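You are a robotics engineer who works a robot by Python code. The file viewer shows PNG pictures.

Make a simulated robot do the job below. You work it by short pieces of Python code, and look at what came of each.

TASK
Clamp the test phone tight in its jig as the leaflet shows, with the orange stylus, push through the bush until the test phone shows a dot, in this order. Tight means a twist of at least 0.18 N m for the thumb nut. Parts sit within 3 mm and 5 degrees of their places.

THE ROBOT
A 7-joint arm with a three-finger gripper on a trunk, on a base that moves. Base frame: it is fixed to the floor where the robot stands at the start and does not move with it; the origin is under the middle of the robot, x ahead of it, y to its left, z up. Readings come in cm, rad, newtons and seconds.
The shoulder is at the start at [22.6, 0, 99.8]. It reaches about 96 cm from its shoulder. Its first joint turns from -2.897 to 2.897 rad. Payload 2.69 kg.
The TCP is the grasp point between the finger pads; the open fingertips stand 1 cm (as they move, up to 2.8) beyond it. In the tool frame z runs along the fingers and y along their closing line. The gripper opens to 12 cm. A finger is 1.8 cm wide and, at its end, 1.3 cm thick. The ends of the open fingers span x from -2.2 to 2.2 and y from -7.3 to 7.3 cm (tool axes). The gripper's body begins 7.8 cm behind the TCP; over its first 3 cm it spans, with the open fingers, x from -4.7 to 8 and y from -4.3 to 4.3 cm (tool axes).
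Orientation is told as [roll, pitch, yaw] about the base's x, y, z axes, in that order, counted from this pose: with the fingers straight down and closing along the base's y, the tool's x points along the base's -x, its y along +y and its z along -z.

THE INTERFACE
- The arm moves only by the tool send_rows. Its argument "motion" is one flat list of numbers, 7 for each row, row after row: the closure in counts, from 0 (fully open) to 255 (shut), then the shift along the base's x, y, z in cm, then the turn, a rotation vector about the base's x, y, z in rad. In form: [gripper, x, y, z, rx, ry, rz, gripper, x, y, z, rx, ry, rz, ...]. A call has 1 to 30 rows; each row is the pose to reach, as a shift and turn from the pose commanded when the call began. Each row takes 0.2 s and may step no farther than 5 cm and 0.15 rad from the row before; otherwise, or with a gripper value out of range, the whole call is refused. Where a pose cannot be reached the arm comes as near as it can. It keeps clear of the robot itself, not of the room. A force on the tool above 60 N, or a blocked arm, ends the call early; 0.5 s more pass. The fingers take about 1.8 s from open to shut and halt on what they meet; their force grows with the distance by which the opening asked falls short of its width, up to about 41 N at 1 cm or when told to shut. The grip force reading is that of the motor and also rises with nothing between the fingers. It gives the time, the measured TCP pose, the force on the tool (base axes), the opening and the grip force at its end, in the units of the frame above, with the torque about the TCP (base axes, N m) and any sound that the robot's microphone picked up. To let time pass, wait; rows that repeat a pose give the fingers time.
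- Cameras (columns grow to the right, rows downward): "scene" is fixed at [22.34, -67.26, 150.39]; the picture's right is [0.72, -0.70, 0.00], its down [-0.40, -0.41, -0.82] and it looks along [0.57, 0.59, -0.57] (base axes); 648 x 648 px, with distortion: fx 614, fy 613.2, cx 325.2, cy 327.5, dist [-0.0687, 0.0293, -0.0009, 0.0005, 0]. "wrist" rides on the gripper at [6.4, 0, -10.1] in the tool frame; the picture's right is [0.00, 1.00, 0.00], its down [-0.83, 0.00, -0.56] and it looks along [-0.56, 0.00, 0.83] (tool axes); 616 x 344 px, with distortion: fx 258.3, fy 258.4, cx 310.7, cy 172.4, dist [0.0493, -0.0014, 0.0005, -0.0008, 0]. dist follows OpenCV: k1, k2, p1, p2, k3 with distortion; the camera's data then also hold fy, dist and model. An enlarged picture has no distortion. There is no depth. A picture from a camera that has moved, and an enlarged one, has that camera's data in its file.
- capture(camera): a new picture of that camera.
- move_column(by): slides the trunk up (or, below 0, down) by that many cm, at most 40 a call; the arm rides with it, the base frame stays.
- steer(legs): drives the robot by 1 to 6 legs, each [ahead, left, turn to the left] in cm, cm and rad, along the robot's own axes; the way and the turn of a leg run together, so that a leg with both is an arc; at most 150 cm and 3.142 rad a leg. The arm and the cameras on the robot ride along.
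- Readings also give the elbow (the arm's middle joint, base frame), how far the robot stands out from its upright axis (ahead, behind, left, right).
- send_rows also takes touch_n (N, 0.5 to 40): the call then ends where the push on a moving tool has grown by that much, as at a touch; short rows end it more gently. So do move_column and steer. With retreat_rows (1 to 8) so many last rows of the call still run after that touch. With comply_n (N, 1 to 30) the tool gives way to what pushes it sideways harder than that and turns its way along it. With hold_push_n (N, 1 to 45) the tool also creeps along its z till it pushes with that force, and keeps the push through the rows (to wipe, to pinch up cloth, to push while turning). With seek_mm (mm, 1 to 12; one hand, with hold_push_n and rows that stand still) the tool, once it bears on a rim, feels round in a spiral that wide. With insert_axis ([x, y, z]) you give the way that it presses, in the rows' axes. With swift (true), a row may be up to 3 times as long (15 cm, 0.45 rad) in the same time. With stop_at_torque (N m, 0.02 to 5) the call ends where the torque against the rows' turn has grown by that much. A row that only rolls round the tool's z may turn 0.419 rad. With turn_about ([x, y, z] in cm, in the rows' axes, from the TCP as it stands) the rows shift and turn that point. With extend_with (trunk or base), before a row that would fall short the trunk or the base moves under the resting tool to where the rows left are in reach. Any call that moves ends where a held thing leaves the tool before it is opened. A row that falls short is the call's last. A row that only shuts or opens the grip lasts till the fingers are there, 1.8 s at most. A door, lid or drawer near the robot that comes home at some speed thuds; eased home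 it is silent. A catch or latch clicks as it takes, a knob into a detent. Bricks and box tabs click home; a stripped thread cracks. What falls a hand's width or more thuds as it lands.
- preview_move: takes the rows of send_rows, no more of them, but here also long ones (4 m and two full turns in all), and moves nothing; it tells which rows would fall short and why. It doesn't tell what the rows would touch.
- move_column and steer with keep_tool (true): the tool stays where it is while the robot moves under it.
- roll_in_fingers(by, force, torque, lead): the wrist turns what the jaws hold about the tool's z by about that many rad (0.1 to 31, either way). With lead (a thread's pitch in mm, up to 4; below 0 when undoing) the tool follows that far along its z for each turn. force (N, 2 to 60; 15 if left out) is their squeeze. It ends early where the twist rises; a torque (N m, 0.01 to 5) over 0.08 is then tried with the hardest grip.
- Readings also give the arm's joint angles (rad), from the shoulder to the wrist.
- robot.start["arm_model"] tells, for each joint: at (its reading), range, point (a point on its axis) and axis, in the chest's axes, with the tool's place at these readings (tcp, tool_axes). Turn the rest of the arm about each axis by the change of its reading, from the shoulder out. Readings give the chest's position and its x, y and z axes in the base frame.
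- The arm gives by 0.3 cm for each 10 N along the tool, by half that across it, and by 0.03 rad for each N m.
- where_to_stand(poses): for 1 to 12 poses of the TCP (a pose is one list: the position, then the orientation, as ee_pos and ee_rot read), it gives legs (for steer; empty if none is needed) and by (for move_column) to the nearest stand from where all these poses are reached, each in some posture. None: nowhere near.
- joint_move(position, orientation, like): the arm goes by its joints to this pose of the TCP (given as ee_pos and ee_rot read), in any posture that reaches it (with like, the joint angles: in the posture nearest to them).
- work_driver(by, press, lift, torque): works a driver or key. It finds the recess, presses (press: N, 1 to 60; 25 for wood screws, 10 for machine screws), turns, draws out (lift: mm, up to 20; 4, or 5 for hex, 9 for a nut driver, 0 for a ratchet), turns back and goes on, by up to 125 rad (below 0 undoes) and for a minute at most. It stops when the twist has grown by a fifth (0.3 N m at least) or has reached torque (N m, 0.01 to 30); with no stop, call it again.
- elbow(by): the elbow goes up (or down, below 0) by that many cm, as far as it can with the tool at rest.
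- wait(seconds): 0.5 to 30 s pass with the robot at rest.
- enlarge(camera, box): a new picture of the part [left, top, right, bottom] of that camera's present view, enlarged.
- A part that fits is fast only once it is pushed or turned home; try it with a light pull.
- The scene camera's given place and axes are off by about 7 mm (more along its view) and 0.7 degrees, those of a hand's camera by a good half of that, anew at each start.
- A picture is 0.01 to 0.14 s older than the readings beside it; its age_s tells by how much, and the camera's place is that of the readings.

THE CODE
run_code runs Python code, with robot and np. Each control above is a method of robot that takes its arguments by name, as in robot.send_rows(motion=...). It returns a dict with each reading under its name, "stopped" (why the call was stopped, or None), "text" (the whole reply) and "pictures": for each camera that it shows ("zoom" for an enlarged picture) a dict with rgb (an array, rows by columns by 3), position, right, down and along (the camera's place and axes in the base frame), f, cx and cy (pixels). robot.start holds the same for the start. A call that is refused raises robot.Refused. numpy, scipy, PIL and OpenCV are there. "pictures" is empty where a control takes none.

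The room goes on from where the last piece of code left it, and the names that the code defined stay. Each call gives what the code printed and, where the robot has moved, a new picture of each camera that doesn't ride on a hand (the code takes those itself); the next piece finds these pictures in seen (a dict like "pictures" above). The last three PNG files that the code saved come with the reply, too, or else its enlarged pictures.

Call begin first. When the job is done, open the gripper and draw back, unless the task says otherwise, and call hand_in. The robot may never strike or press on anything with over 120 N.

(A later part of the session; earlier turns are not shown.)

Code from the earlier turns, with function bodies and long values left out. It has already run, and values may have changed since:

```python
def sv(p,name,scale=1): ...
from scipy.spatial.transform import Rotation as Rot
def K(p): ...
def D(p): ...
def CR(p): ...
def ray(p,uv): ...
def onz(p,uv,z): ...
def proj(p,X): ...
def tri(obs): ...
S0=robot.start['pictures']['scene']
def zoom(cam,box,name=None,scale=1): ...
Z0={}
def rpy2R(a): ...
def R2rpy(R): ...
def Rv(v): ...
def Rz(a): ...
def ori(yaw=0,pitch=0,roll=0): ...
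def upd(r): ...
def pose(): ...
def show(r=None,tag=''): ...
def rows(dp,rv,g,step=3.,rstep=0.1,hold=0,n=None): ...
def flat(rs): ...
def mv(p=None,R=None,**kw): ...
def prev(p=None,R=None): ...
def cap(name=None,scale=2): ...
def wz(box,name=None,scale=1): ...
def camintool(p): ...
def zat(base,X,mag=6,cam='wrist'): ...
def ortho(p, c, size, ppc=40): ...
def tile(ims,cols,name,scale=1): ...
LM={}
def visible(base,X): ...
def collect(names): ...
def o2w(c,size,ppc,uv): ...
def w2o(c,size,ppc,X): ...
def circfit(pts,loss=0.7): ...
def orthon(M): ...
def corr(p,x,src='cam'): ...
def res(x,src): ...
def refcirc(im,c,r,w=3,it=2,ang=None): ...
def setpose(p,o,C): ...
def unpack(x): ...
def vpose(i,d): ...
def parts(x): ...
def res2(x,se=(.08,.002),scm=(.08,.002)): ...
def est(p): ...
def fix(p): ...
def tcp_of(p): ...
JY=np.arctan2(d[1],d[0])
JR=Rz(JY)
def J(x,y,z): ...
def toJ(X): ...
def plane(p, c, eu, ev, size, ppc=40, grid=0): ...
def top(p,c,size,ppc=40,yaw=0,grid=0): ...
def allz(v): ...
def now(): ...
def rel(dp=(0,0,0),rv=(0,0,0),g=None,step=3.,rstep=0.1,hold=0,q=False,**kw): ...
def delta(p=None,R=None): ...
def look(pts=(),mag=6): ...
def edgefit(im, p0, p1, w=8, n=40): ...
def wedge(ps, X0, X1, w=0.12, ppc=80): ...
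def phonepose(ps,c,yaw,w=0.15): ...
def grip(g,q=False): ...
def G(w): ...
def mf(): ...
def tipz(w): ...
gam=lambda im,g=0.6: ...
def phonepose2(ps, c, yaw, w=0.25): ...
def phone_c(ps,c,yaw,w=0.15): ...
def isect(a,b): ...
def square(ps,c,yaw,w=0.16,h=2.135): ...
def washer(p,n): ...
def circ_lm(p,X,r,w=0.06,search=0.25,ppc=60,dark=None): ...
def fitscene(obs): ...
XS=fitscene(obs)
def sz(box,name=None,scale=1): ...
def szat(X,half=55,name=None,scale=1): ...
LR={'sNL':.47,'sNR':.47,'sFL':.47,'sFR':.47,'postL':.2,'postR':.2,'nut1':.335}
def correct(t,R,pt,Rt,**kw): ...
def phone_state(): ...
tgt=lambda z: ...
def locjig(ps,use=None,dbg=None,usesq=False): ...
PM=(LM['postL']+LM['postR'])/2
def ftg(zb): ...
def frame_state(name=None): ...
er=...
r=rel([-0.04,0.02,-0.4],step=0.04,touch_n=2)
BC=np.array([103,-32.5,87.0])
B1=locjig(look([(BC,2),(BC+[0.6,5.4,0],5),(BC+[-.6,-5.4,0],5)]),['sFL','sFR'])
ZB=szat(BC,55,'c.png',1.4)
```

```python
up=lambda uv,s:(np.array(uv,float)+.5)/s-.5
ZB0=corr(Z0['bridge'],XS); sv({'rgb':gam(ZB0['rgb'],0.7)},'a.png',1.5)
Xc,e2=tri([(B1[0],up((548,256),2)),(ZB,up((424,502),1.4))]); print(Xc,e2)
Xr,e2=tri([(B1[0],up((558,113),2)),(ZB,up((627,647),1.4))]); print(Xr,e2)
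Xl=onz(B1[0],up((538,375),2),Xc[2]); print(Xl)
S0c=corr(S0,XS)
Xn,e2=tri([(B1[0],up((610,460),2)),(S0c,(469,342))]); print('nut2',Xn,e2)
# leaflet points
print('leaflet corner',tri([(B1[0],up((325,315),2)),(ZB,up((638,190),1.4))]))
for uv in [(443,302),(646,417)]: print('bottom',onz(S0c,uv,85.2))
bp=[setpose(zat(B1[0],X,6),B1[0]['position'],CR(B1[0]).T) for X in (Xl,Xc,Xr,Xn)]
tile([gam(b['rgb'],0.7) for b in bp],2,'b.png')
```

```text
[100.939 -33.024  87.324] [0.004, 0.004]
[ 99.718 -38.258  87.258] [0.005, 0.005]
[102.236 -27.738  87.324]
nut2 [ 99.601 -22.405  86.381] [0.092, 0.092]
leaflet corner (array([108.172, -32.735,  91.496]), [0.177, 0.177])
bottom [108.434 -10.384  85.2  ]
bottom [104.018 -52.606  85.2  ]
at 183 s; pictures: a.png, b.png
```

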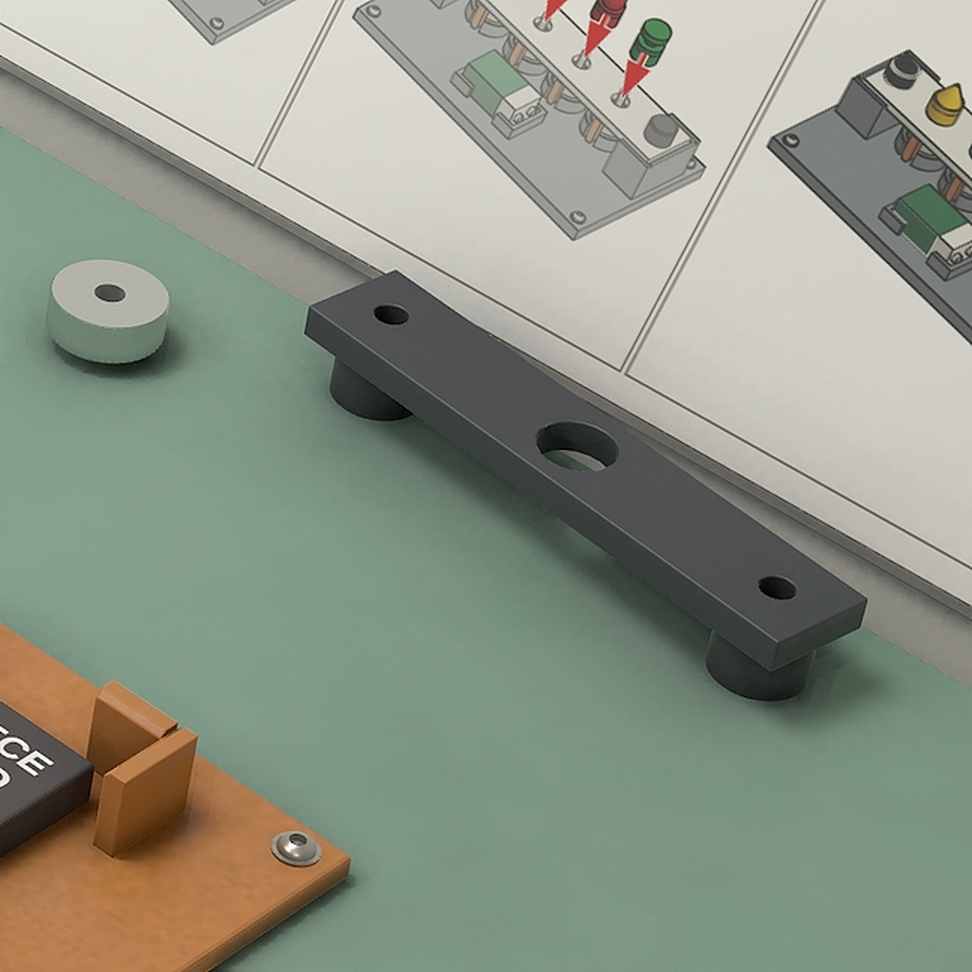

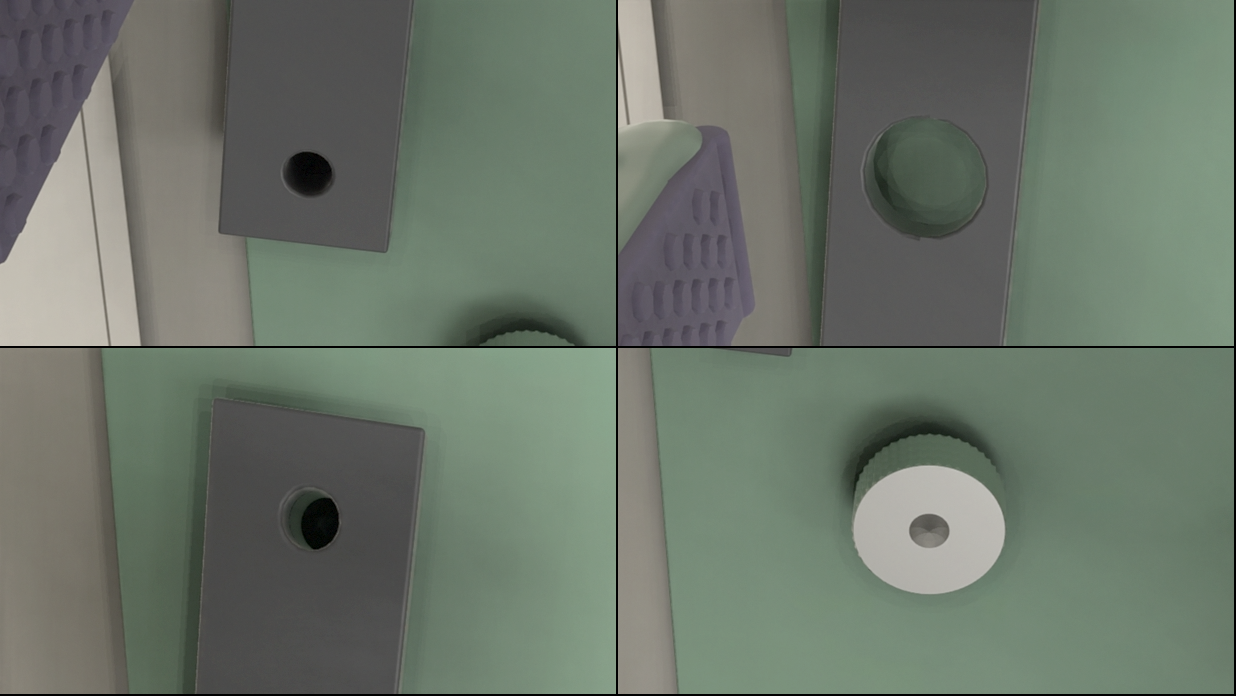

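```python
def bright(p,g=0.6):
    q=dict(p); q['rgb']=gam(np.asarray(p['rgb']),g); return q
for n,X0,z,r_ in [('bL',Xl,bp[0],.375),('bC',Xc,bp[1],.8),('bR',Xr,bp[2],.375)]:
    X0=np.array([X0[0],X0[1],87.3]); obs=[]
    for p in (z,ZB0):
        X,rr,e_=circ_lm(bright(p),X0,r_,search=0.15); obs.append((p,proj(p,X))); print(n,X,rr,e_)
    LM[n],e2=tri(obs); print('  ',LM[n],e2)
for p in (bp[3],ZB0):
    print(circ_lm(p,np.array([99.6,-22.4,86.5]),.335))
LM['nut2'],e2=tri([(p,proj(p,circ_lm(p,np.array([99.6,-22.4,86.5]),.335)[0])) for p in (bp[3],ZB0)]); print(LM['nut2'],e2); LR['nut2']=.335
BM=(LM['bL']+LM['bR'])/2; d=LM['bL']-LM['bR']; BY=np.arctan2(d[1],d[0]); print(BM,np.degrees(BY),np.linalg.norm(d))
grip(G(4.2),True)
Rb=ori(np.degrees(BY),0)
mv([BM[0],BM[1],93.5],Rb,hold=1,q=True)
mv([BM[0],BM[1],91],Rb,step=1,hold=2)
A=look([(LM['bL'],5),(LM['bC'],5),(LM['bR'],5)]); t,R=tcp_of(A[0])
for z,n,r_ in zip(A[1:],['bL','bC','bR'],[.375,.8,.375]):
    X,rr,e_=circ_lm(bright(z),LM[n],r_); print(n,X-LM[n],R.T@(X-t),rr,e_)
sv(A[0],'a.png',2); szat(BM+[0,0,3],70,'b.png',1.4)
```

```text
bL [102.251 -27.691  87.3  ] 0.3670747838201221 0.00598831163016819
bL [102.208 -27.753  87.3  ] 0.3585428931429468 0.007459535633709269
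   [102.26  -27.702  87.265] [0.025, 0.025]
bC [100.925 -32.959  87.3  ] 0.8342436589718097 0.009836842345824041
bC [100.938 -33.019  87.3  ] 0.8317848928096302 0.00859362560067692
   [100.934 -32.988  87.3  ] [0.03, 0.03]
bR [ 99.686 -38.238  87.3  ] 0.33393335869513013 0.00412935010566932
bR [ 99.67  -38.267  87.3  ] 0.3599976899745628 0.005757700844521392
   [ 99.692 -38.248  87.278] [0.01, 0.01]
(array([ 99.569, -22.347,  86.5  ]), np.float64(0.3374837313911895), np.float64(0.0010995513312911302))
(array([ 99.565, -22.407,  86.5  ]), np.float64(0.33397147472683053), np.float64(0.002690559948969747))
[ 99.567 -22.385  86.512] [0.025, 0.025]
[100.976 -32.975  87.272] 76.31258582346733 10.854388789877033
 t 186.0 p [100.94, -32.95, 90.79] rot [-0.06  0.06 76.26] F [0.4, 0.3, -0.4] T [0.01, 0.01, 0.03] w 4.13 gf 0.1 
   > mean force: [-0.31, 0.05, -0.33]
   > joints allow a turn about the tool's z of: [1.92, -4.014]
   meas-cmd [-0.036  0.025 -0.21 ]
  est tcp [100.892 -32.942  90.896] [ 0.004 -0.001 76.27 ] est-cmd [-0.084  0.034 -0.104] [ 0.002  0.004 -0.042]
bL [-0.001  0.007  0.   ] [-5.421 -0.084  3.631] 0.36363842478836456 0.022810097616048828
bC [-0.178  0.057  0.   ] [0.022 0.134 3.595] 0.7890752599199045 0.024278517764841762
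bR [-0.239 -0.269  0.   ] [5.757 0.074 3.617] 0.4083453801854586 0.01974494373181388
at 186 s; pictures: scene, a.png, b.png
```

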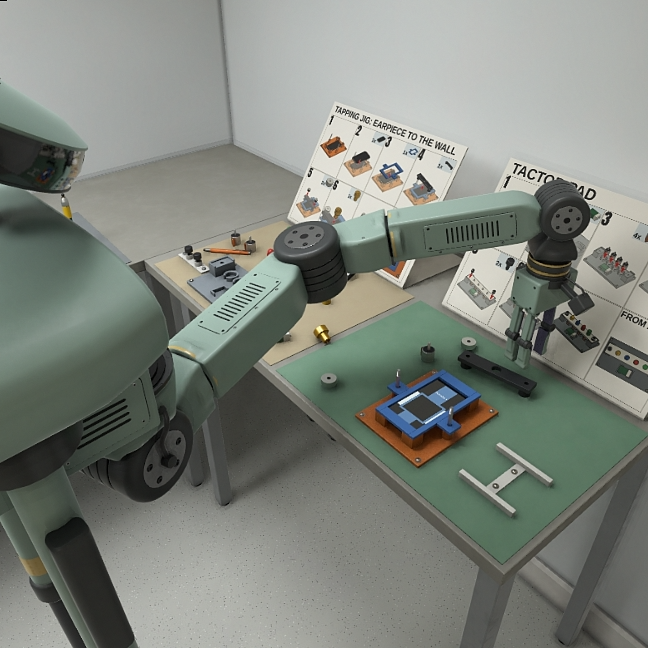

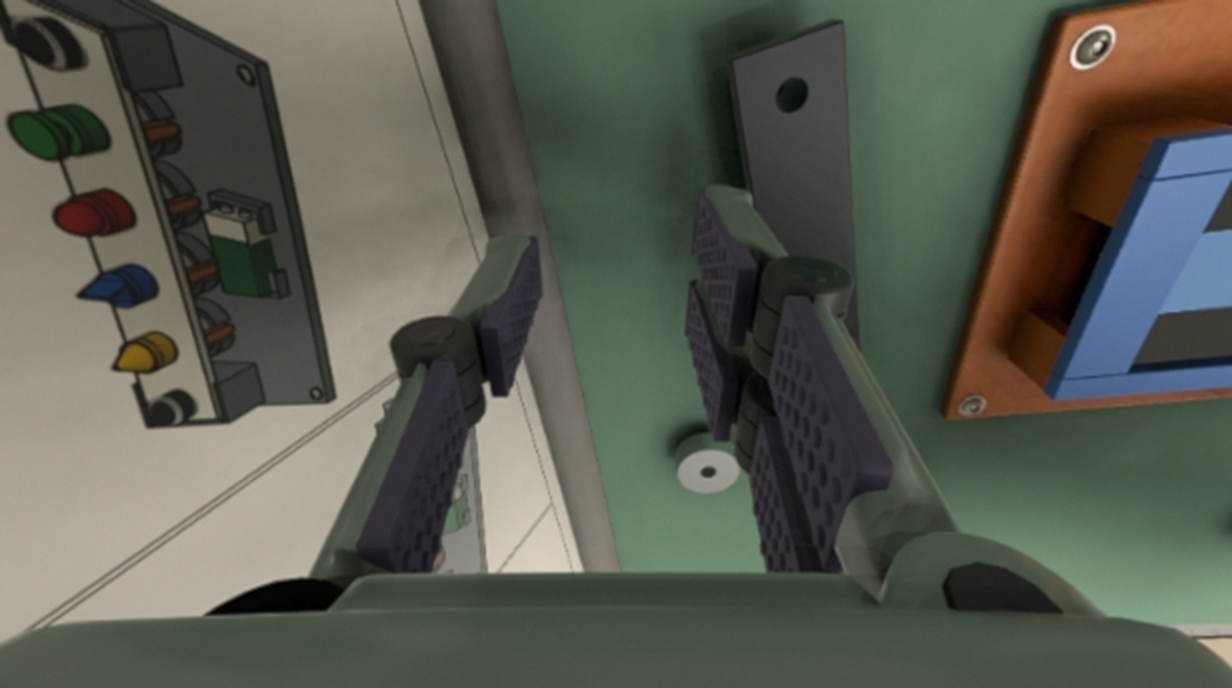

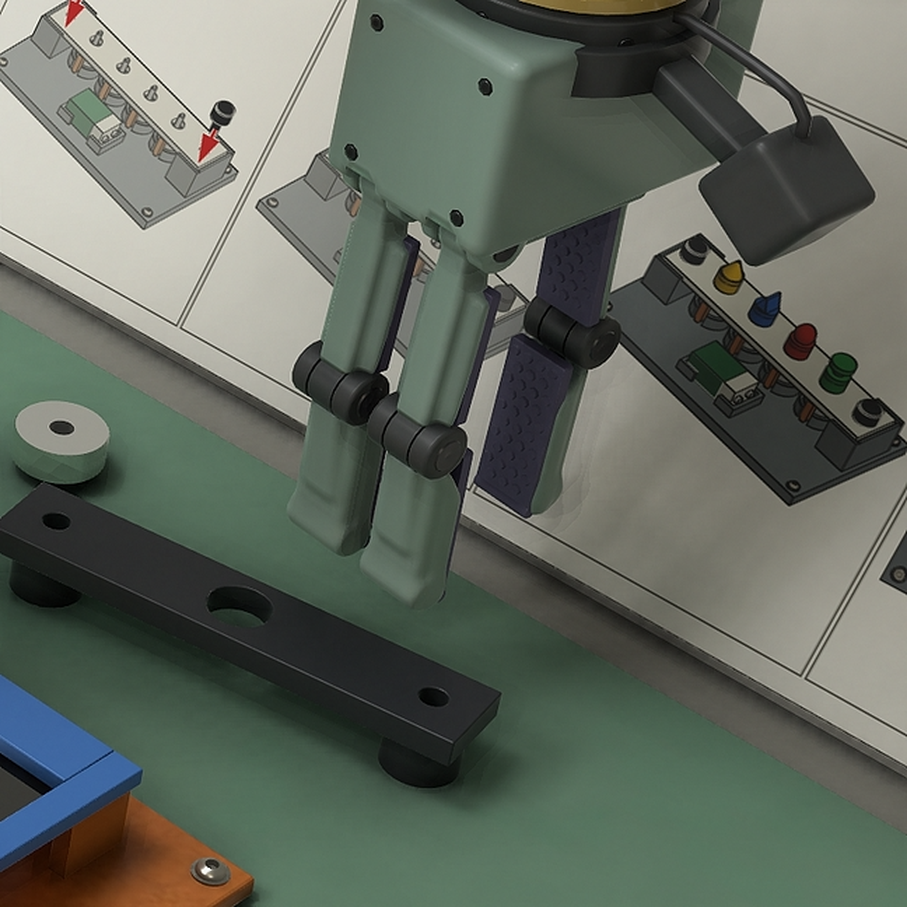

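```python
z1=szat(np.array([97,-31,87.]),60)
rel([0,0,4],step=1.5,q=True); r=upd(robot.wait(seconds=2)); show(r)
z2=szat(np.array([97,-31,87.]),60,'a.png',1.4)
Sn=robot.capture(camera='scene')['pictures']['scene']
dif=np.abs(Sn['rgb'].astype(int)-S0['rgb'].astype(int)).astype(np.uint8); sv({'rgb':np.clip(dif.astype(int)*3,0,255)},'b.png',1.4)
print(circ_lm(z2,LM['nut2'],.335))
print(np.abs(z1['rgb'].astype(int)-z2['rgb'].astype(int))[330:520,100:420].mean())
```

```text
t 189.0 p [100.8, -33.04, 95.15] rot [-0.06  0.06 76.26] F [0.6, -0.3, -0.1] T [0.01, 0.02, 0.0] w 4.13 gf 0.1 
   > mean force: [0.07, -0.07, -0.06]
(array([ 99.549, -22.421,  86.512]), np.float64(0.33680538646025077), np.float64(0.0022244728180378813))
4.353706140350877
at 189 s; pictures: scene, a.png, b.png
```

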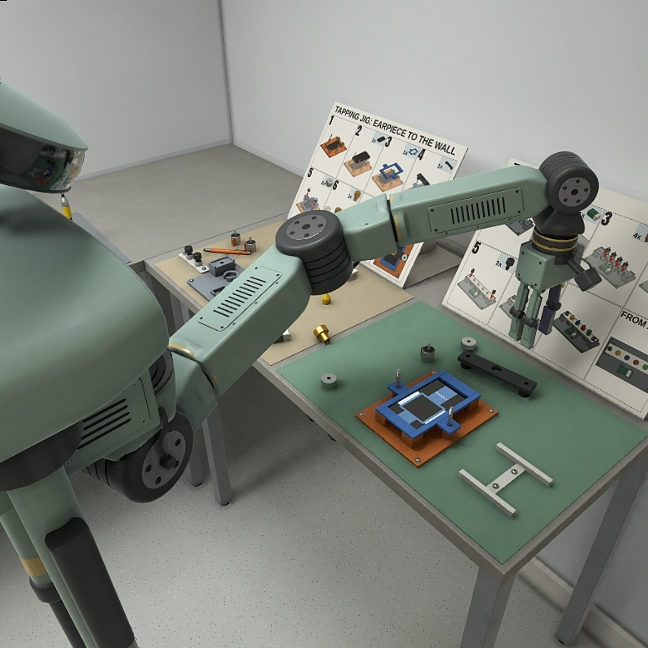

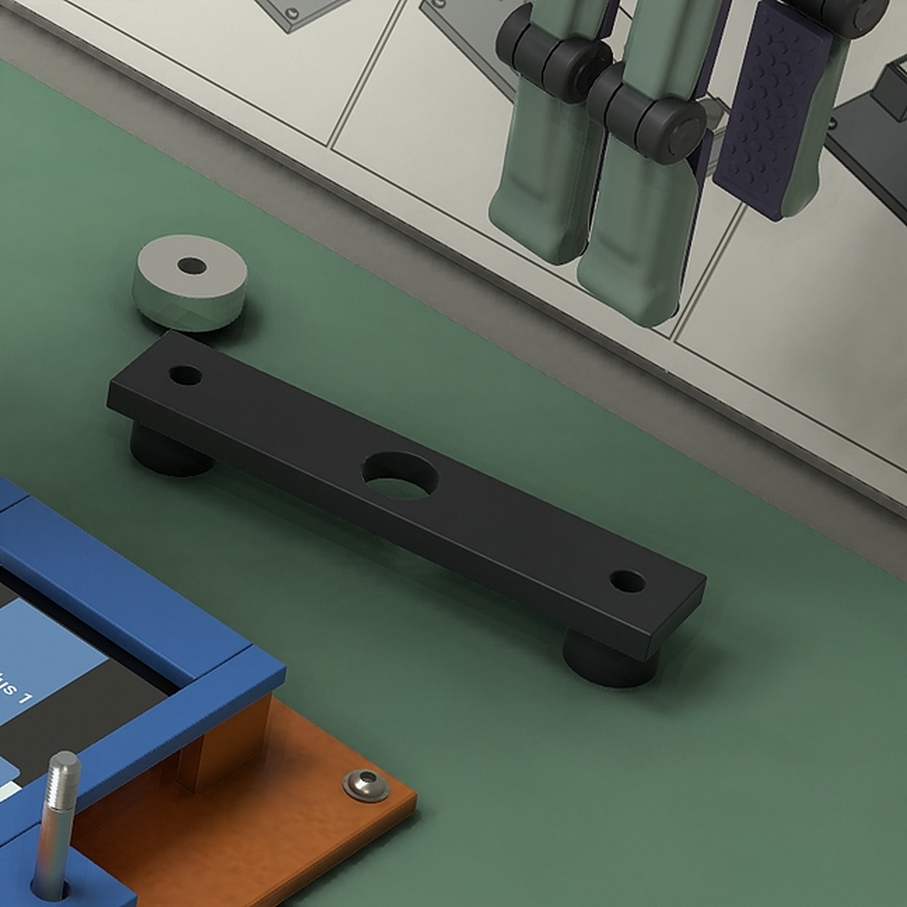

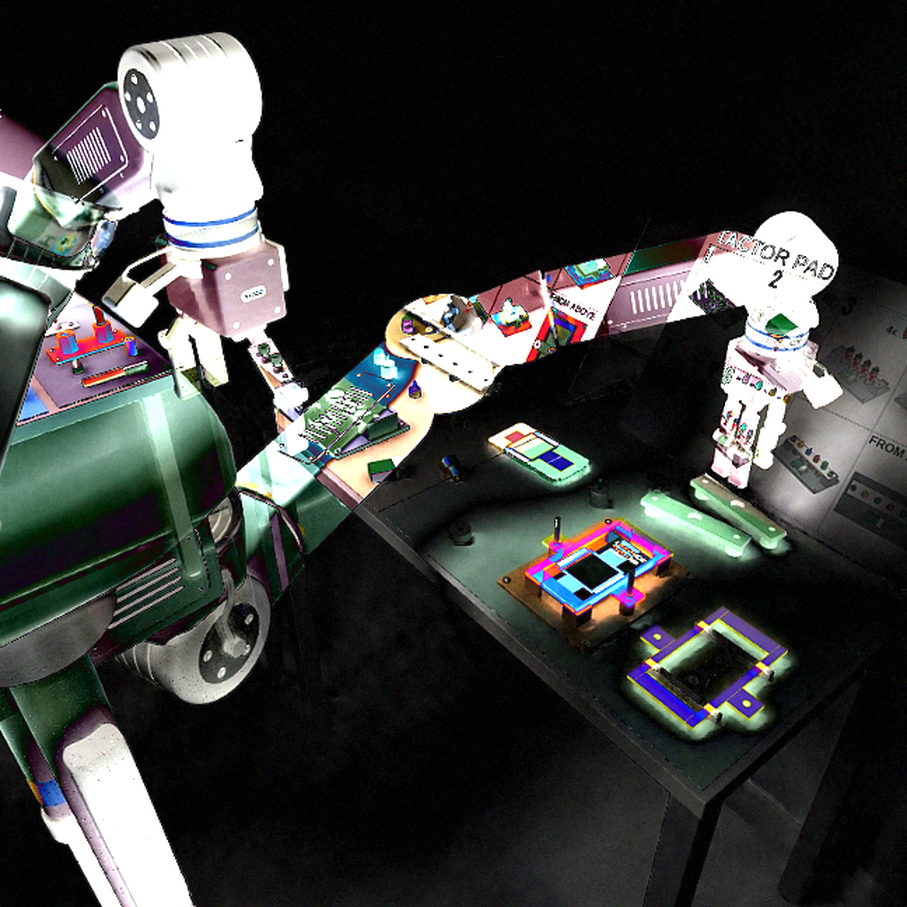

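```python
for n,uv,r_ in [('bL',(185,375),.36),('bC',(400,476),.83),('bR',(627,581),.36)]:
    X,rr,e_=circ_lm(bright(z2),onz(z2,up(uv,1.4),87.28),r_,search=0.12); LM[n]=X; print(n,X,rr,e_)
BM=(LM['bL']+LM['bR'])/2; d=LM['bL']-LM['bR']; BY=np.arctan2(d[1],d[0]); print(BM,np.degrees(BY),np.linalg.norm(d))
Rb=ori(np.degrees(BY),0)
mv([BM[0],BM[1],94],Rb,hold=1,q=True)
mv([BM[0],BM[1],91],Rb,step=1,hold=2)
A=locjig(look([(LM['bL'],5),(LM['bC'],5),(LM['bR'],5)]),['sFL','sFR','nut2']); t,R=tcp_of(A[0])
for z,n,r_ in zip(A[1:],['bL','bC','bR'],[.36,.83,.36]):
    X,rr,e_=circ_lm(bright(z),LM[n],r_); print(n,X-LM[n],R.T@(X-t),rr,e_)
sv(A[0],'a.png',2); szat(BM+[0,0,3],70,'b.png',1.4)
```

```text
bL [ 95.027 -25.272  87.28 ] 0.35769927188000766 0.008267052618861145
bC [ 95.341 -30.688  87.28 ] 0.8387476348346274 0.010801348353600264
bR [ 95.673 -36.076  87.28 ] 0.35769959320540773 0.004166308351468207
[ 95.35  -30.674  87.28 ] 93.42665479785364 10.823265373638225
 t 191.1 p [95.24, -30.54, 91.03] rot [-0.11  0.06 93.22] F [-0.2, 0.8, -0.8] T [0.02, 0.01, 0.03] w 4.13 gf 0.1 
   > mean force: [0.14, 0.35, -0.04]
   > joints allow a turn about the tool's z of: [2.443, -3.665]
   meas-cmd [-0.11   0.134  0.03 ]
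  est tcp [ 95.271 -30.55   91.04 ] [-0.156  0.095 93.203] est-cmd [-0.079  0.124  0.04 ] [-0.085 -0.161 -0.224]
  locjig ['sFR', 'nut2'] [ 0.029 -0.093 -0.019] [-0.01  -0.008  0.011] maxres 0.002
bL [-0.013  0.048  0.   ] [-5.435 -0.008  3.73 ] 0.3773546426547888 0.005039523053807749
bC [-0.004  0.053  0.   ] [-0.015 -0.027  3.74 ] 0.8510193734380648 0.007616917680182607
bR [-0.002  0.013  0.   ] [ 5.424 -0.057  3.75 ] 0.35600140017156545 0.0024626344370274407
at 191 s; pictures: scene, a.png, b.png
```

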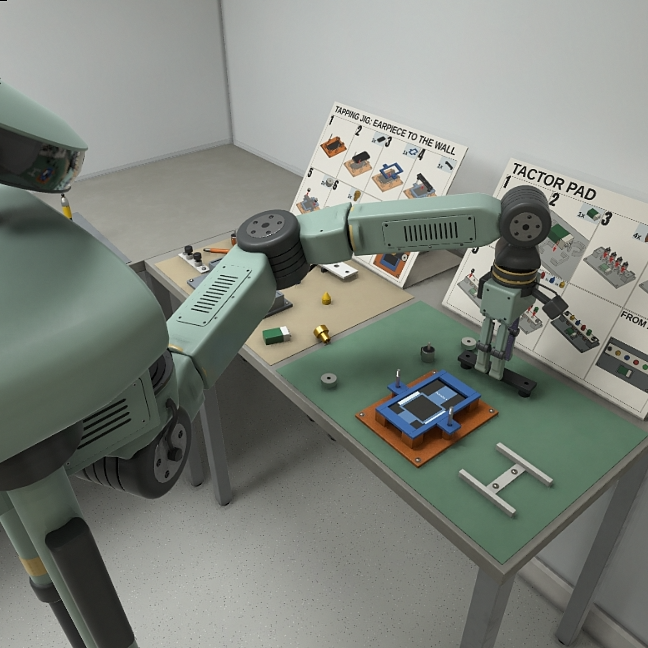

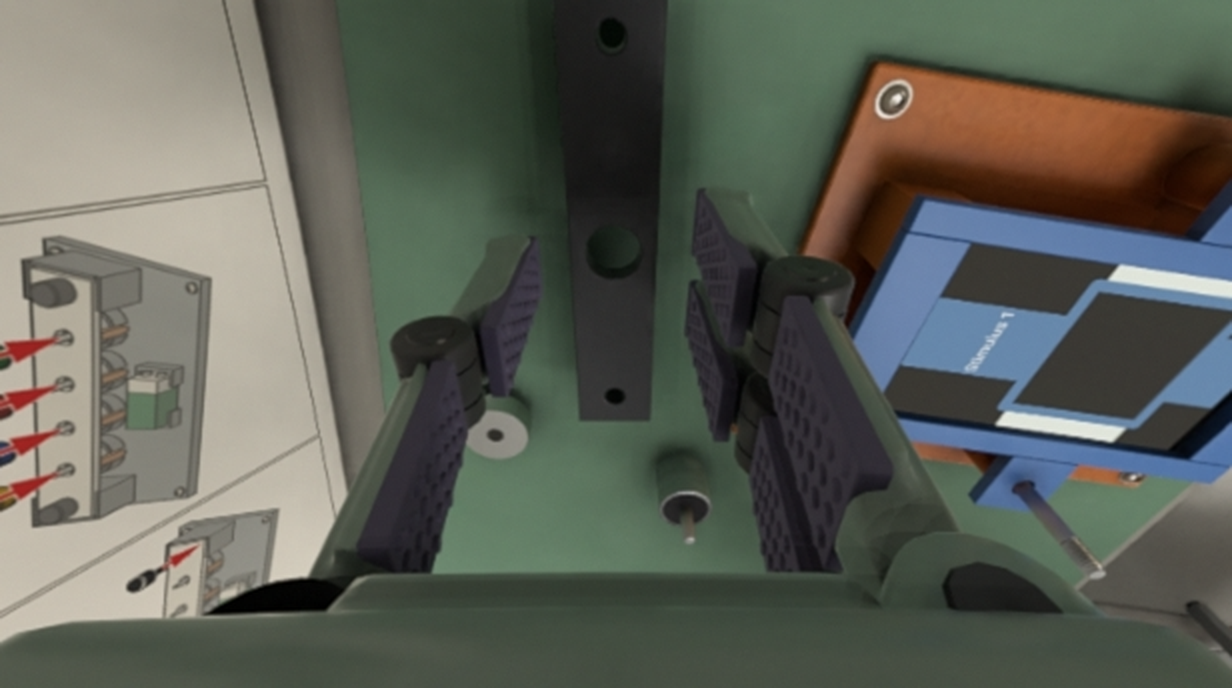

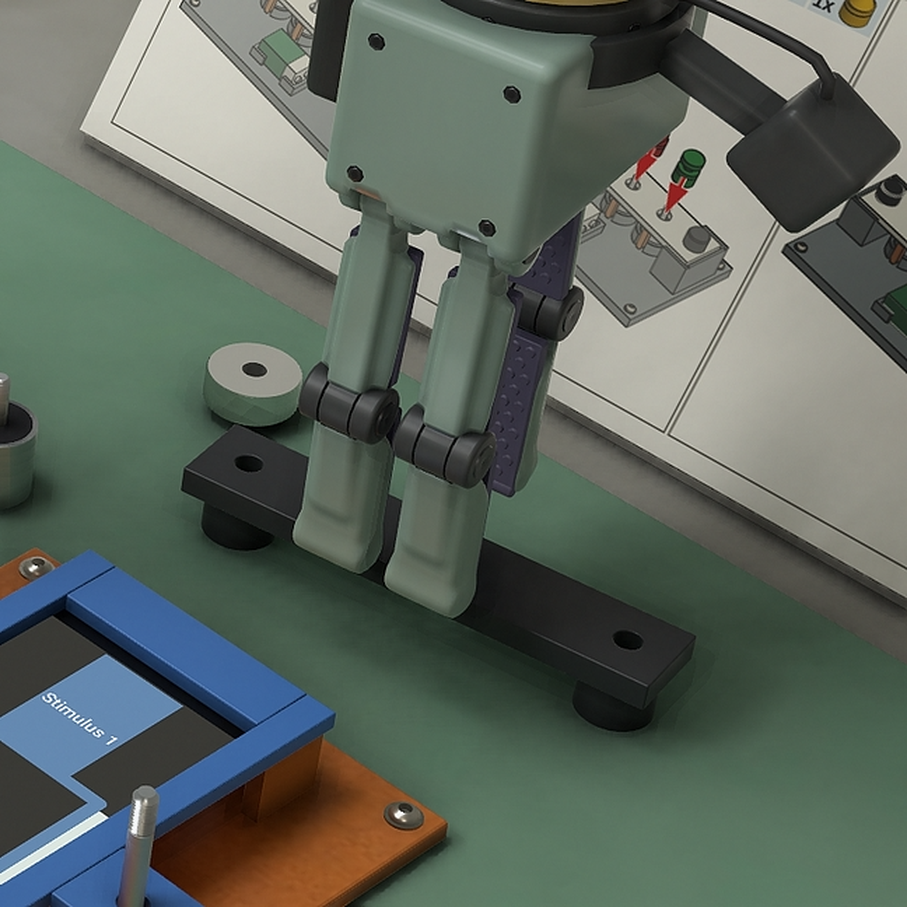

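```python
rel([0.03,0,-2.0],step=0.4,touch_n=3,hold=1,q=True)
grip(G(3.1),True); grip(G(1.9)); print(mf())
def holes_in_hand(A,R,t,guess):
    out={}
    for n,r_ in [('bL',.365),('bC',.84),('bR',.36)]:
        X0=t+R@guess[n]; z=setpose(zat(A[0],X0,6 if n!='bC' else 5),A[0]['position'],CR(A[0]).T)
        X,rr,e_=circ_lm(bright(z),X0,r_); out[n]=R.T@(X-t); print(n,out[n],round(rr,3),round(e_,3))
    return out
A=locjig(look(),['sFL','sFR','nut2']); t,R=tcp_of(A[0]); print(t,np.degrees(R2rpy(R)))
BT=holes_in_hand(A,R,t,{n:R.T@(LM[n]-t) for n in['bL','bC','bR']}); Rb0=R.copy()
rel([0,0,1.5],step=0.4,hold=3)
A=look(); t,R=tcp_of(A[0]); BT2=holes_in_hand(A,R,t,BT)
sv(A[0],'a.png',2); szat(BM+[0,0,3],70,'b.png',1.4)
```

```text
t 195.1 p [95.34, -30.76, 88.86] rot [-0.11  0.06 93.22] F [-0.8, 0.0, -0.4] T [0.02, 0.0, 0.04] w 2.59 gf 23.9 
   > mean force: [-0.1, 0.01, 0.08]
   > joints allow a turn about the tool's z of: [2.443, -3.665]
[ 0.19  0.   -0.06]
  est tcp [ 95.429 -30.743  88.927] [-0.157  0.165 93.179] est-cmd [ 0.049 -0.069 -0.073] [-0.155 -0.166 -0.247]
  locjig ['sFR', 'nut2'] [-0.002  0.065  0.009] [ 0.022 -0.014  0.037] maxres 0.005
[ 95.426 -30.674  88.939] [-0.172  0.143 93.216]
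bL [-5.468  0.024  1.645] 0.379 0.006
bC [-0.057  0.025  1.658] 0.846 0.008
bR [5.39  0.04  1.672] 0.358 0.002
 t 197.6 p [95.36, -30.73, 90.57] rot [-0.11  0.06 93.22] F [0.5, 0.2, -1.1] T [-0.02, 0.01, 0.0] w 2.59 gf 23.7 
   > mean force: [0.17, -0.13, -0.26]
   > joints allow a turn about the tool's z of: [2.443, -3.665]
   meas-cmd [-0.02  -0.056  0.07 ]
  est tcp [ 95.365 -30.752  90.512] [-0.186  0.079 93.209] est-cmd [-0.015 -0.078  0.012] [-0.068 -0.19  -0.217]
bL [-5.469  0.022  1.645] 0.376 0.007
bC [-0.05   0.03   1.658] 0.855 0.007
bR [5.394 0.042 1.672] 0.359 0.002
at 198 s; pictures: scene, a.png, b.png
```

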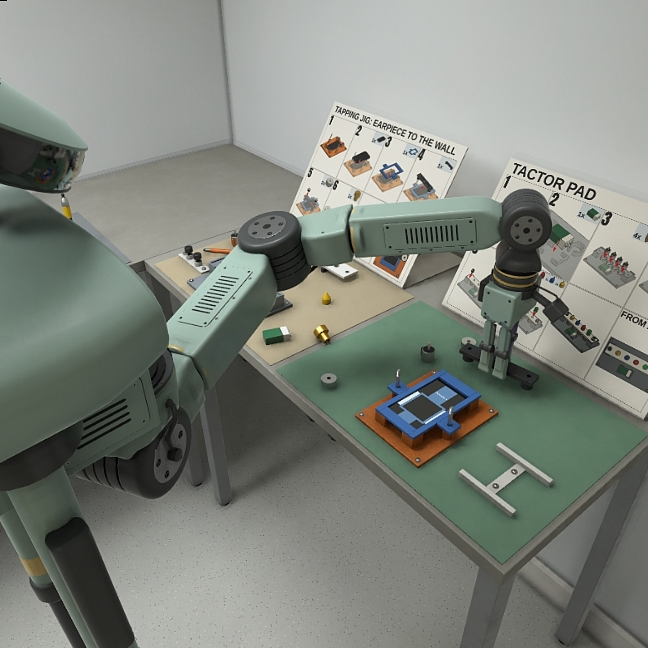

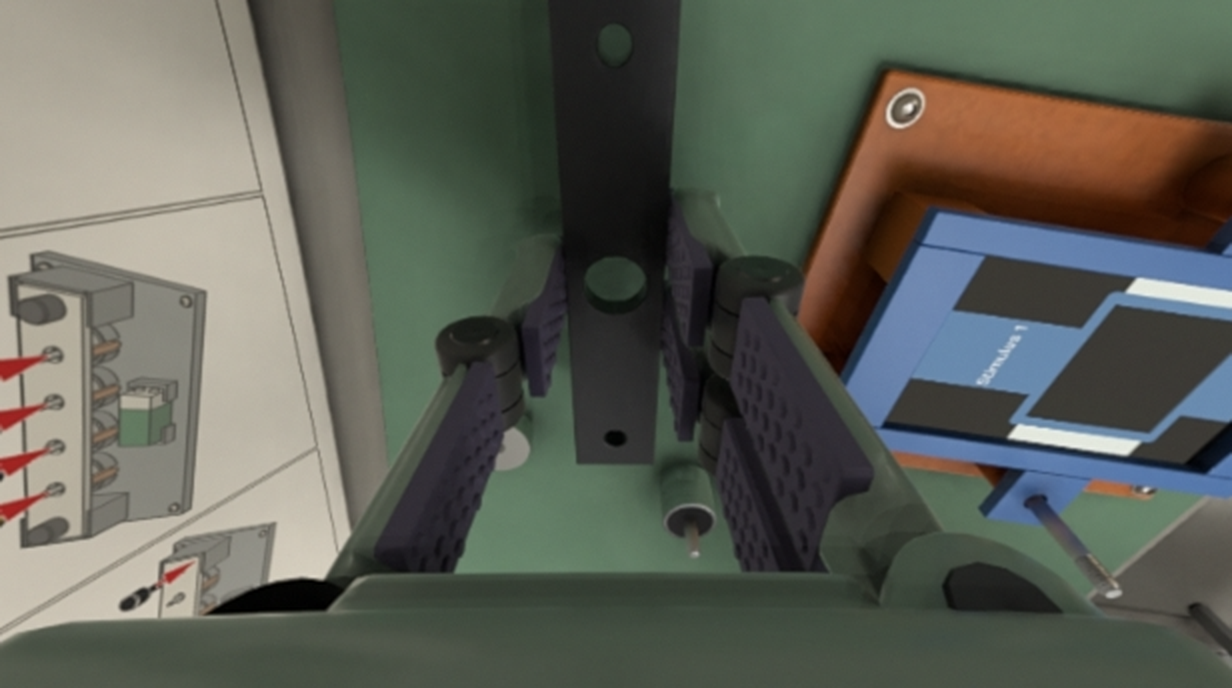

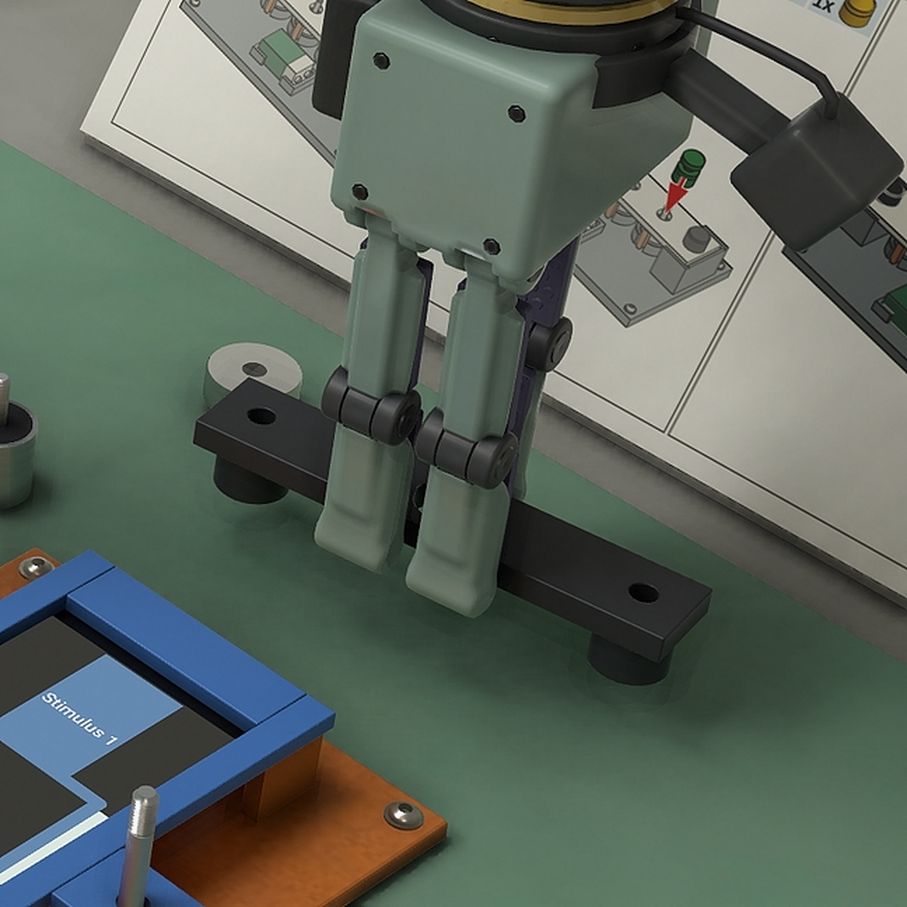

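```python
BT=BT2; BT['bL'][0]+=0.02
BTM=(BT['bL']+BT['bR'])/2
d=Rb0@(BT['bL']-BT['bR']); Rb2=Rz(JY+np.pi/2-np.arctan2(d[1],d[0]))@Rb0; print(np.degrees(R2rpy(Rb2)))
def btg(zb): return np.array([PM[0],PM[1],zb+2.08])-Rb2@BTM
rel([0,0,7.5],step=1.5,q=True)
mv(btg(94),Rb2,step=1.5,q=True); mv(btg(92.4),Rb2,step=0.6,hold=2,q=True)
def bridge_state(name=None):
    A=locjig(look(),['nut1','sNL','sNR','sFL','sFR']); t,R=tcp_of(A[0]); zs=szat(t+R@BTM-[0,0,1],55,name,1.4); er=[]
    for n,m in [('bL','postL'),('bR','postR')]:
        X0=t+R@BT[n]; X,rr,e_=circ_lm(bright(zs),X0,.36,search=0.15); dn=R@Rb0.T@np.array([0,0,-2.08])
        print(n,'wrist',JR.T@(X0+dn-LM[m]),'scene',JR.T@(X+dn-LM[m]),round(rr,3),round(e_,3)); er.append((X0+dn-LM[m],X+dn-LM[m]))
    print('   rot err',np.degrees(Rot.from_matrix(R@Rb2.T).as_rotvec()))
    return A,t,R,np.array(er)
A,t,R,er=bridge_state('b.png'); sv(A[0],'a.png',2)
```

```text
[-0.172  0.143 83.952]
  est tcp [ 79.149 -28.084  96.196] [-0.423  0.285 84.06 ] est-cmd [-0.099 -0.111  0.058] [-0.167 -0.235  0.11 ]
  locjig ['sFL'] [ 0.02  -0.009  0.005] [-0.001 -0.005 -0.003] maxres 0.001
bL wrist [-0.058 -0.126  0.926] scene [-0.045 -0.128  0.926] 0.349 0.008
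bR wrist [-0.038 -0.15   0.964] scene [-0.028 -0.125  0.964] 0.357 0.004
   rot err [-0.169 -0.24   0.107]
at 203 s; pictures: scene, b.png, a.png
```

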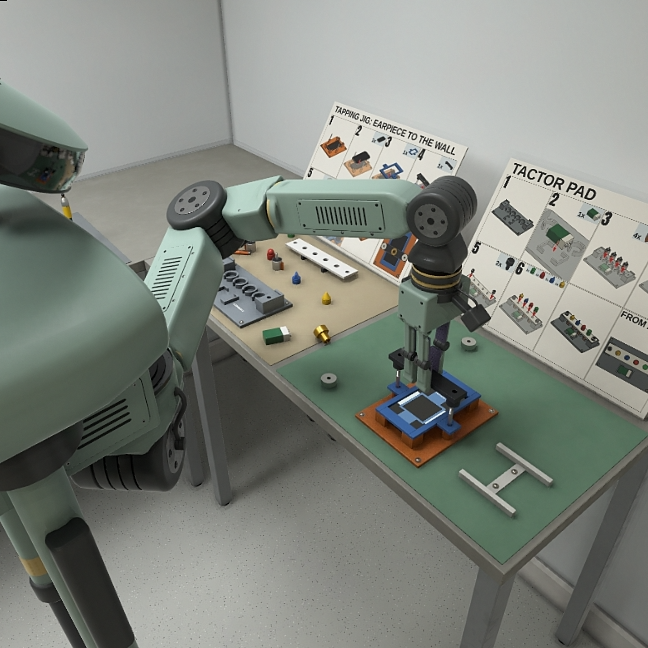

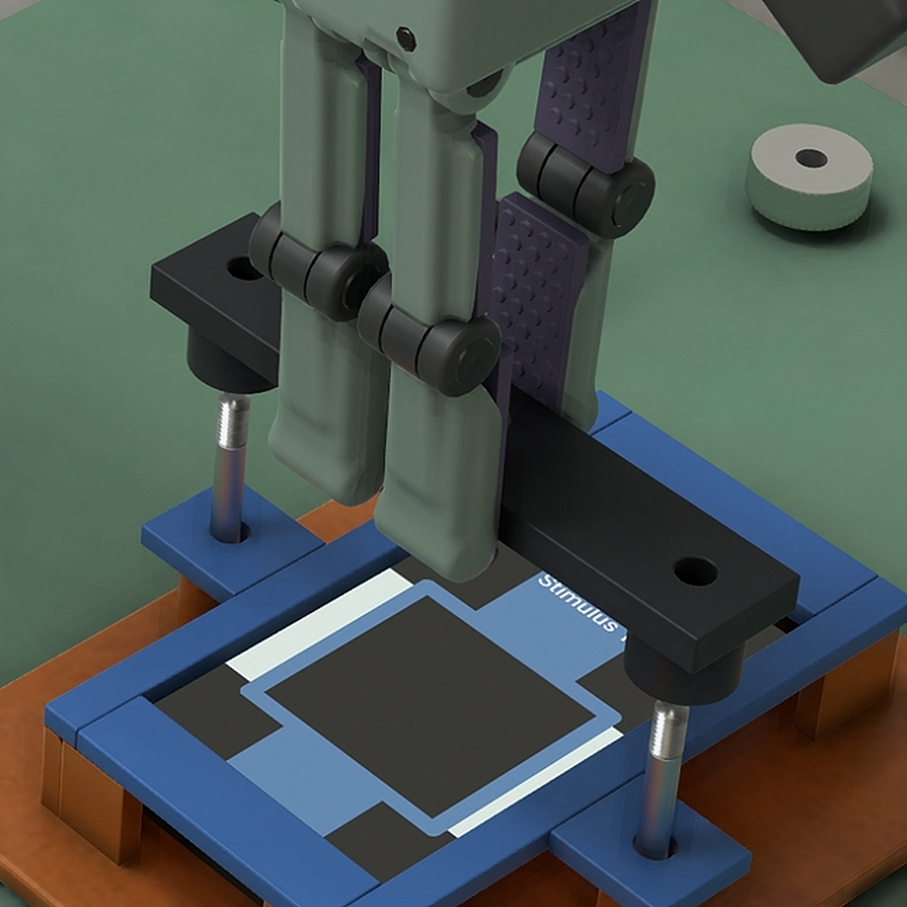

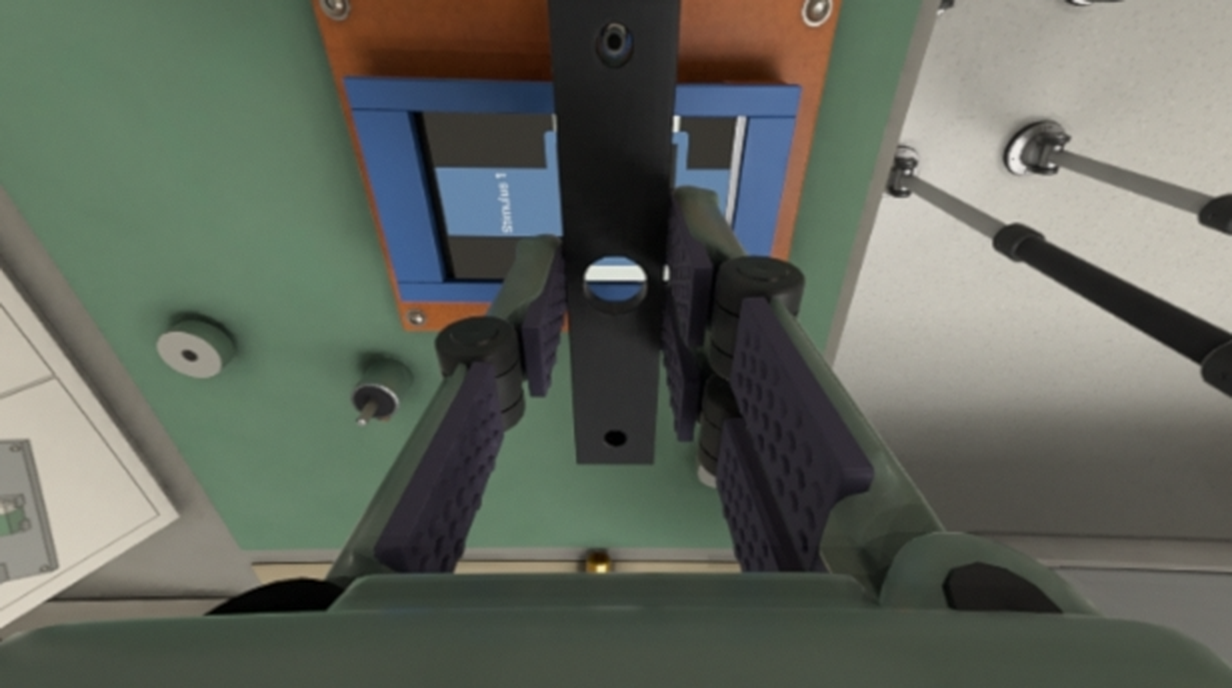

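```python
m=er.mean((0,1)); rel([-m[0]*0.7,-m[1]*0.7,-0.7],step=0.2,hold=2,q=True)
A,t,R,er=bridge_state('b.png')
m=er.mean((0,1))
if np.abs(m[:2]).max()>0.05:
    rel([-m[0]*0.6,-m[1]*0.6,-0.08],hold=2,q=True); A,t,R,er=bridge_state('b.png')
```

```text
est tcp [ 79.107 -27.905  95.325] [-0.456  0.342 84.028] est-cmd [-0.18  -0.021 -0.114] [-0.228 -0.261  0.078]
  locjig ['sFL'] [ 0.076 -0.013  0.028] [ 0.    -0.016 -0.009] maxres 0.002
bL wrist [-0.053  0.047  0.072] scene [0.029 0.063 0.072] 0.376 0.01
bR wrist [-0.04   0.023  0.121] scene [0.015 0.039 0.121] 0.358 0.003
   rot err [-0.227 -0.278  0.069]
at 204 s; pictures: scene, b.png
```

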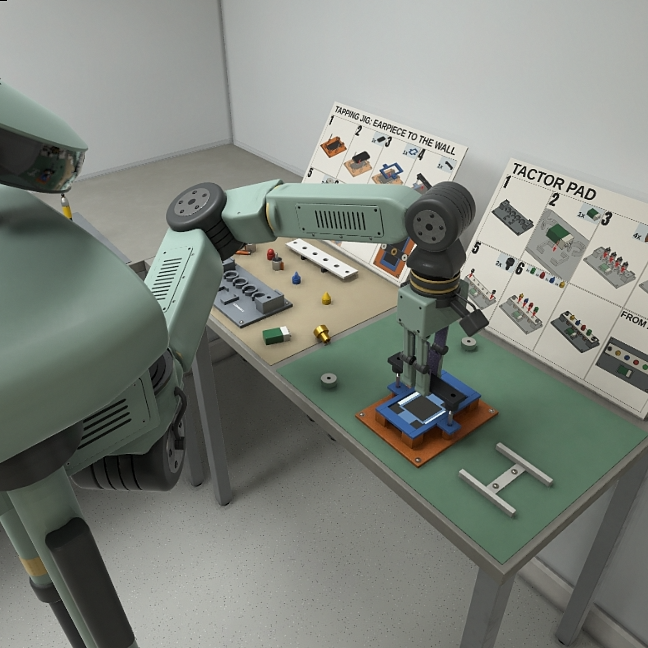

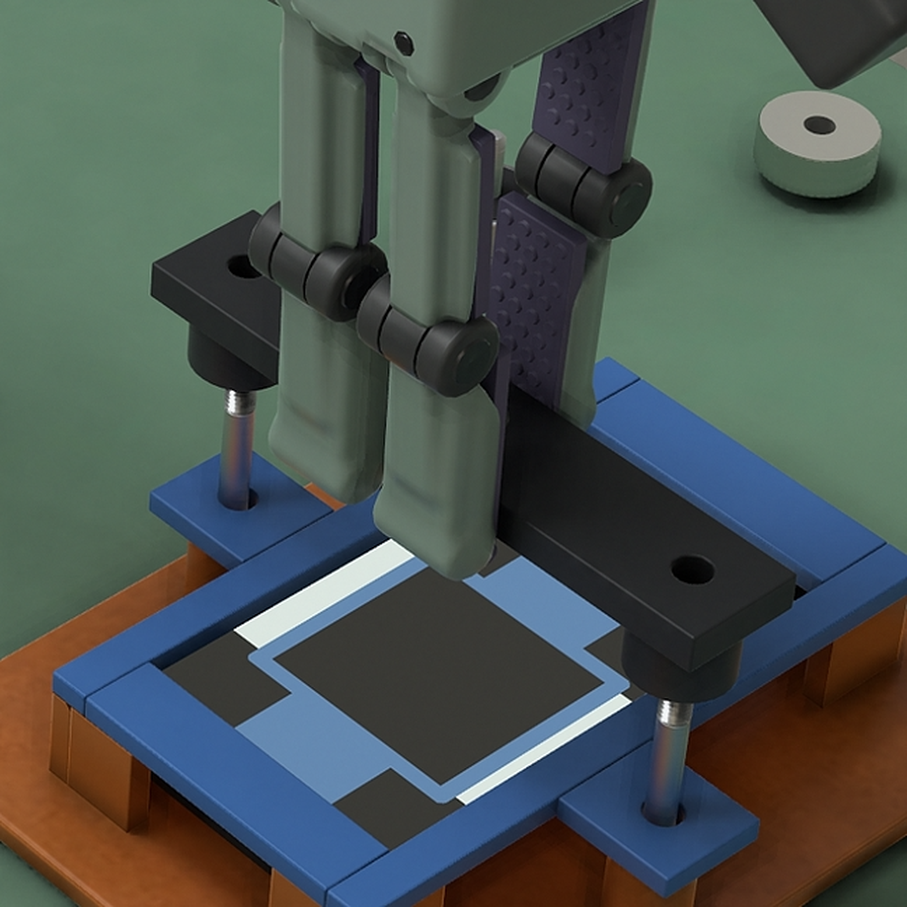

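```python
r=rel([0,-0.02,-0.7],step=0.08,touch_n=3,hold=1,q=True); print(mf())
A,t,R,er=bridge_state()
for k in range(5):
    if r['stopped']: break
    m=er.mean((0,1)); h=m[2]+91.52-88.12
    if h<0.35: break
    r=rel([-m[0]*0.5,-m[1]*0.5,-min(h-0.25,1.0)],step=0.12,touch_n=4,hold=1,q=True); print(mf())
    A,t,R,er=bridge_state()
zs=szat(J(-1,0,89),60,'b.png',1.4)
```

```text
[ 0.26 -0.22  0.14]
  est tcp [ 79.234 -27.865  94.772] [-0.42   0.32  84.004] est-cmd [-0.053  0.038  0.034] [-0.202 -0.228  0.053]
  locjig ['sFL'] [ 0.005 -0.042 -0.02 ] [-0.01   0.001 -0.005] maxres 0.001
bL wrist [-0.003  0.062 -0.528] scene [ 0.052  0.067 -0.528] 0.379 0.011
bR wrist [ 0.006  0.038 -0.481] scene [ 0.034  0.05  -0.481] 0.359 0.003
   rot err [-0.212 -0.226  0.048]
[-0.12  0.07 -0.6 ]
  est tcp [ 79.244 -27.965  93.626] [-0.472  0.284 84.002] est-cmd [-0.029 -0.036 -0.112] [-0.171 -0.283  0.051]
  locjig ['sFL'] [-0.02   0.002 -0.01 ] [-0.001  0.005  0.002] maxres 0.0
bL wrist [-0.011  0.009 -1.66 ] scene [ 0.051  0.021 -1.66 ] 0.356 0.016
bR wrist [-0.001 -0.015 -1.621] scene [ 0.068  0.017 -1.621] 0.36 0.006
   rot err [-0.172 -0.279  0.054]
[ 0.33  0.04 -0.32]
  est tcp [ 79.155 -27.918  92.714] [-0.432  0.306 84.014] est-cmd [-0.104  0.014 -0.025] [-0.189 -0.242  0.064]
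  locjig ['sFL'] [ 0.022 -0.005  0.011] [ 0.    -0.005 -0.003] maxres 0.001
bL wrist [-0.062  0.043 -2.553] scene [ 0.027 -0.04  -2.553] 0.33 0.018
bR wrist [-0.05   0.019 -2.511] scene [-0.032  0.015 -2.511] 0.344 0.014
   rot err [-0.189 -0.247  0.061]
[-0.32 -0.2  -0.49]
  est tcp [ 79.312 -28.01   92.135] [-0.453  0.344 84.023] est-cmd [ 0.039 -0.072  0.015] [-0.229 -0.258  0.073]
  locjig ['sFL'] [-0.057  0.021 -0.02 ] [0.001 0.011 0.008] maxres 0.001
bL wrist [ 0.017 -0.017 -3.166] scene [ 0.086 -0.074 -3.166] 0.381 0.019
bR wrist [ 0.032 -0.041 -3.116] scene [ 0.03  -0.041 -3.116] 0.334 0.016
   rot err [-0.227 -0.247  0.081]
at 216 s; pictures: scene, b.png
```

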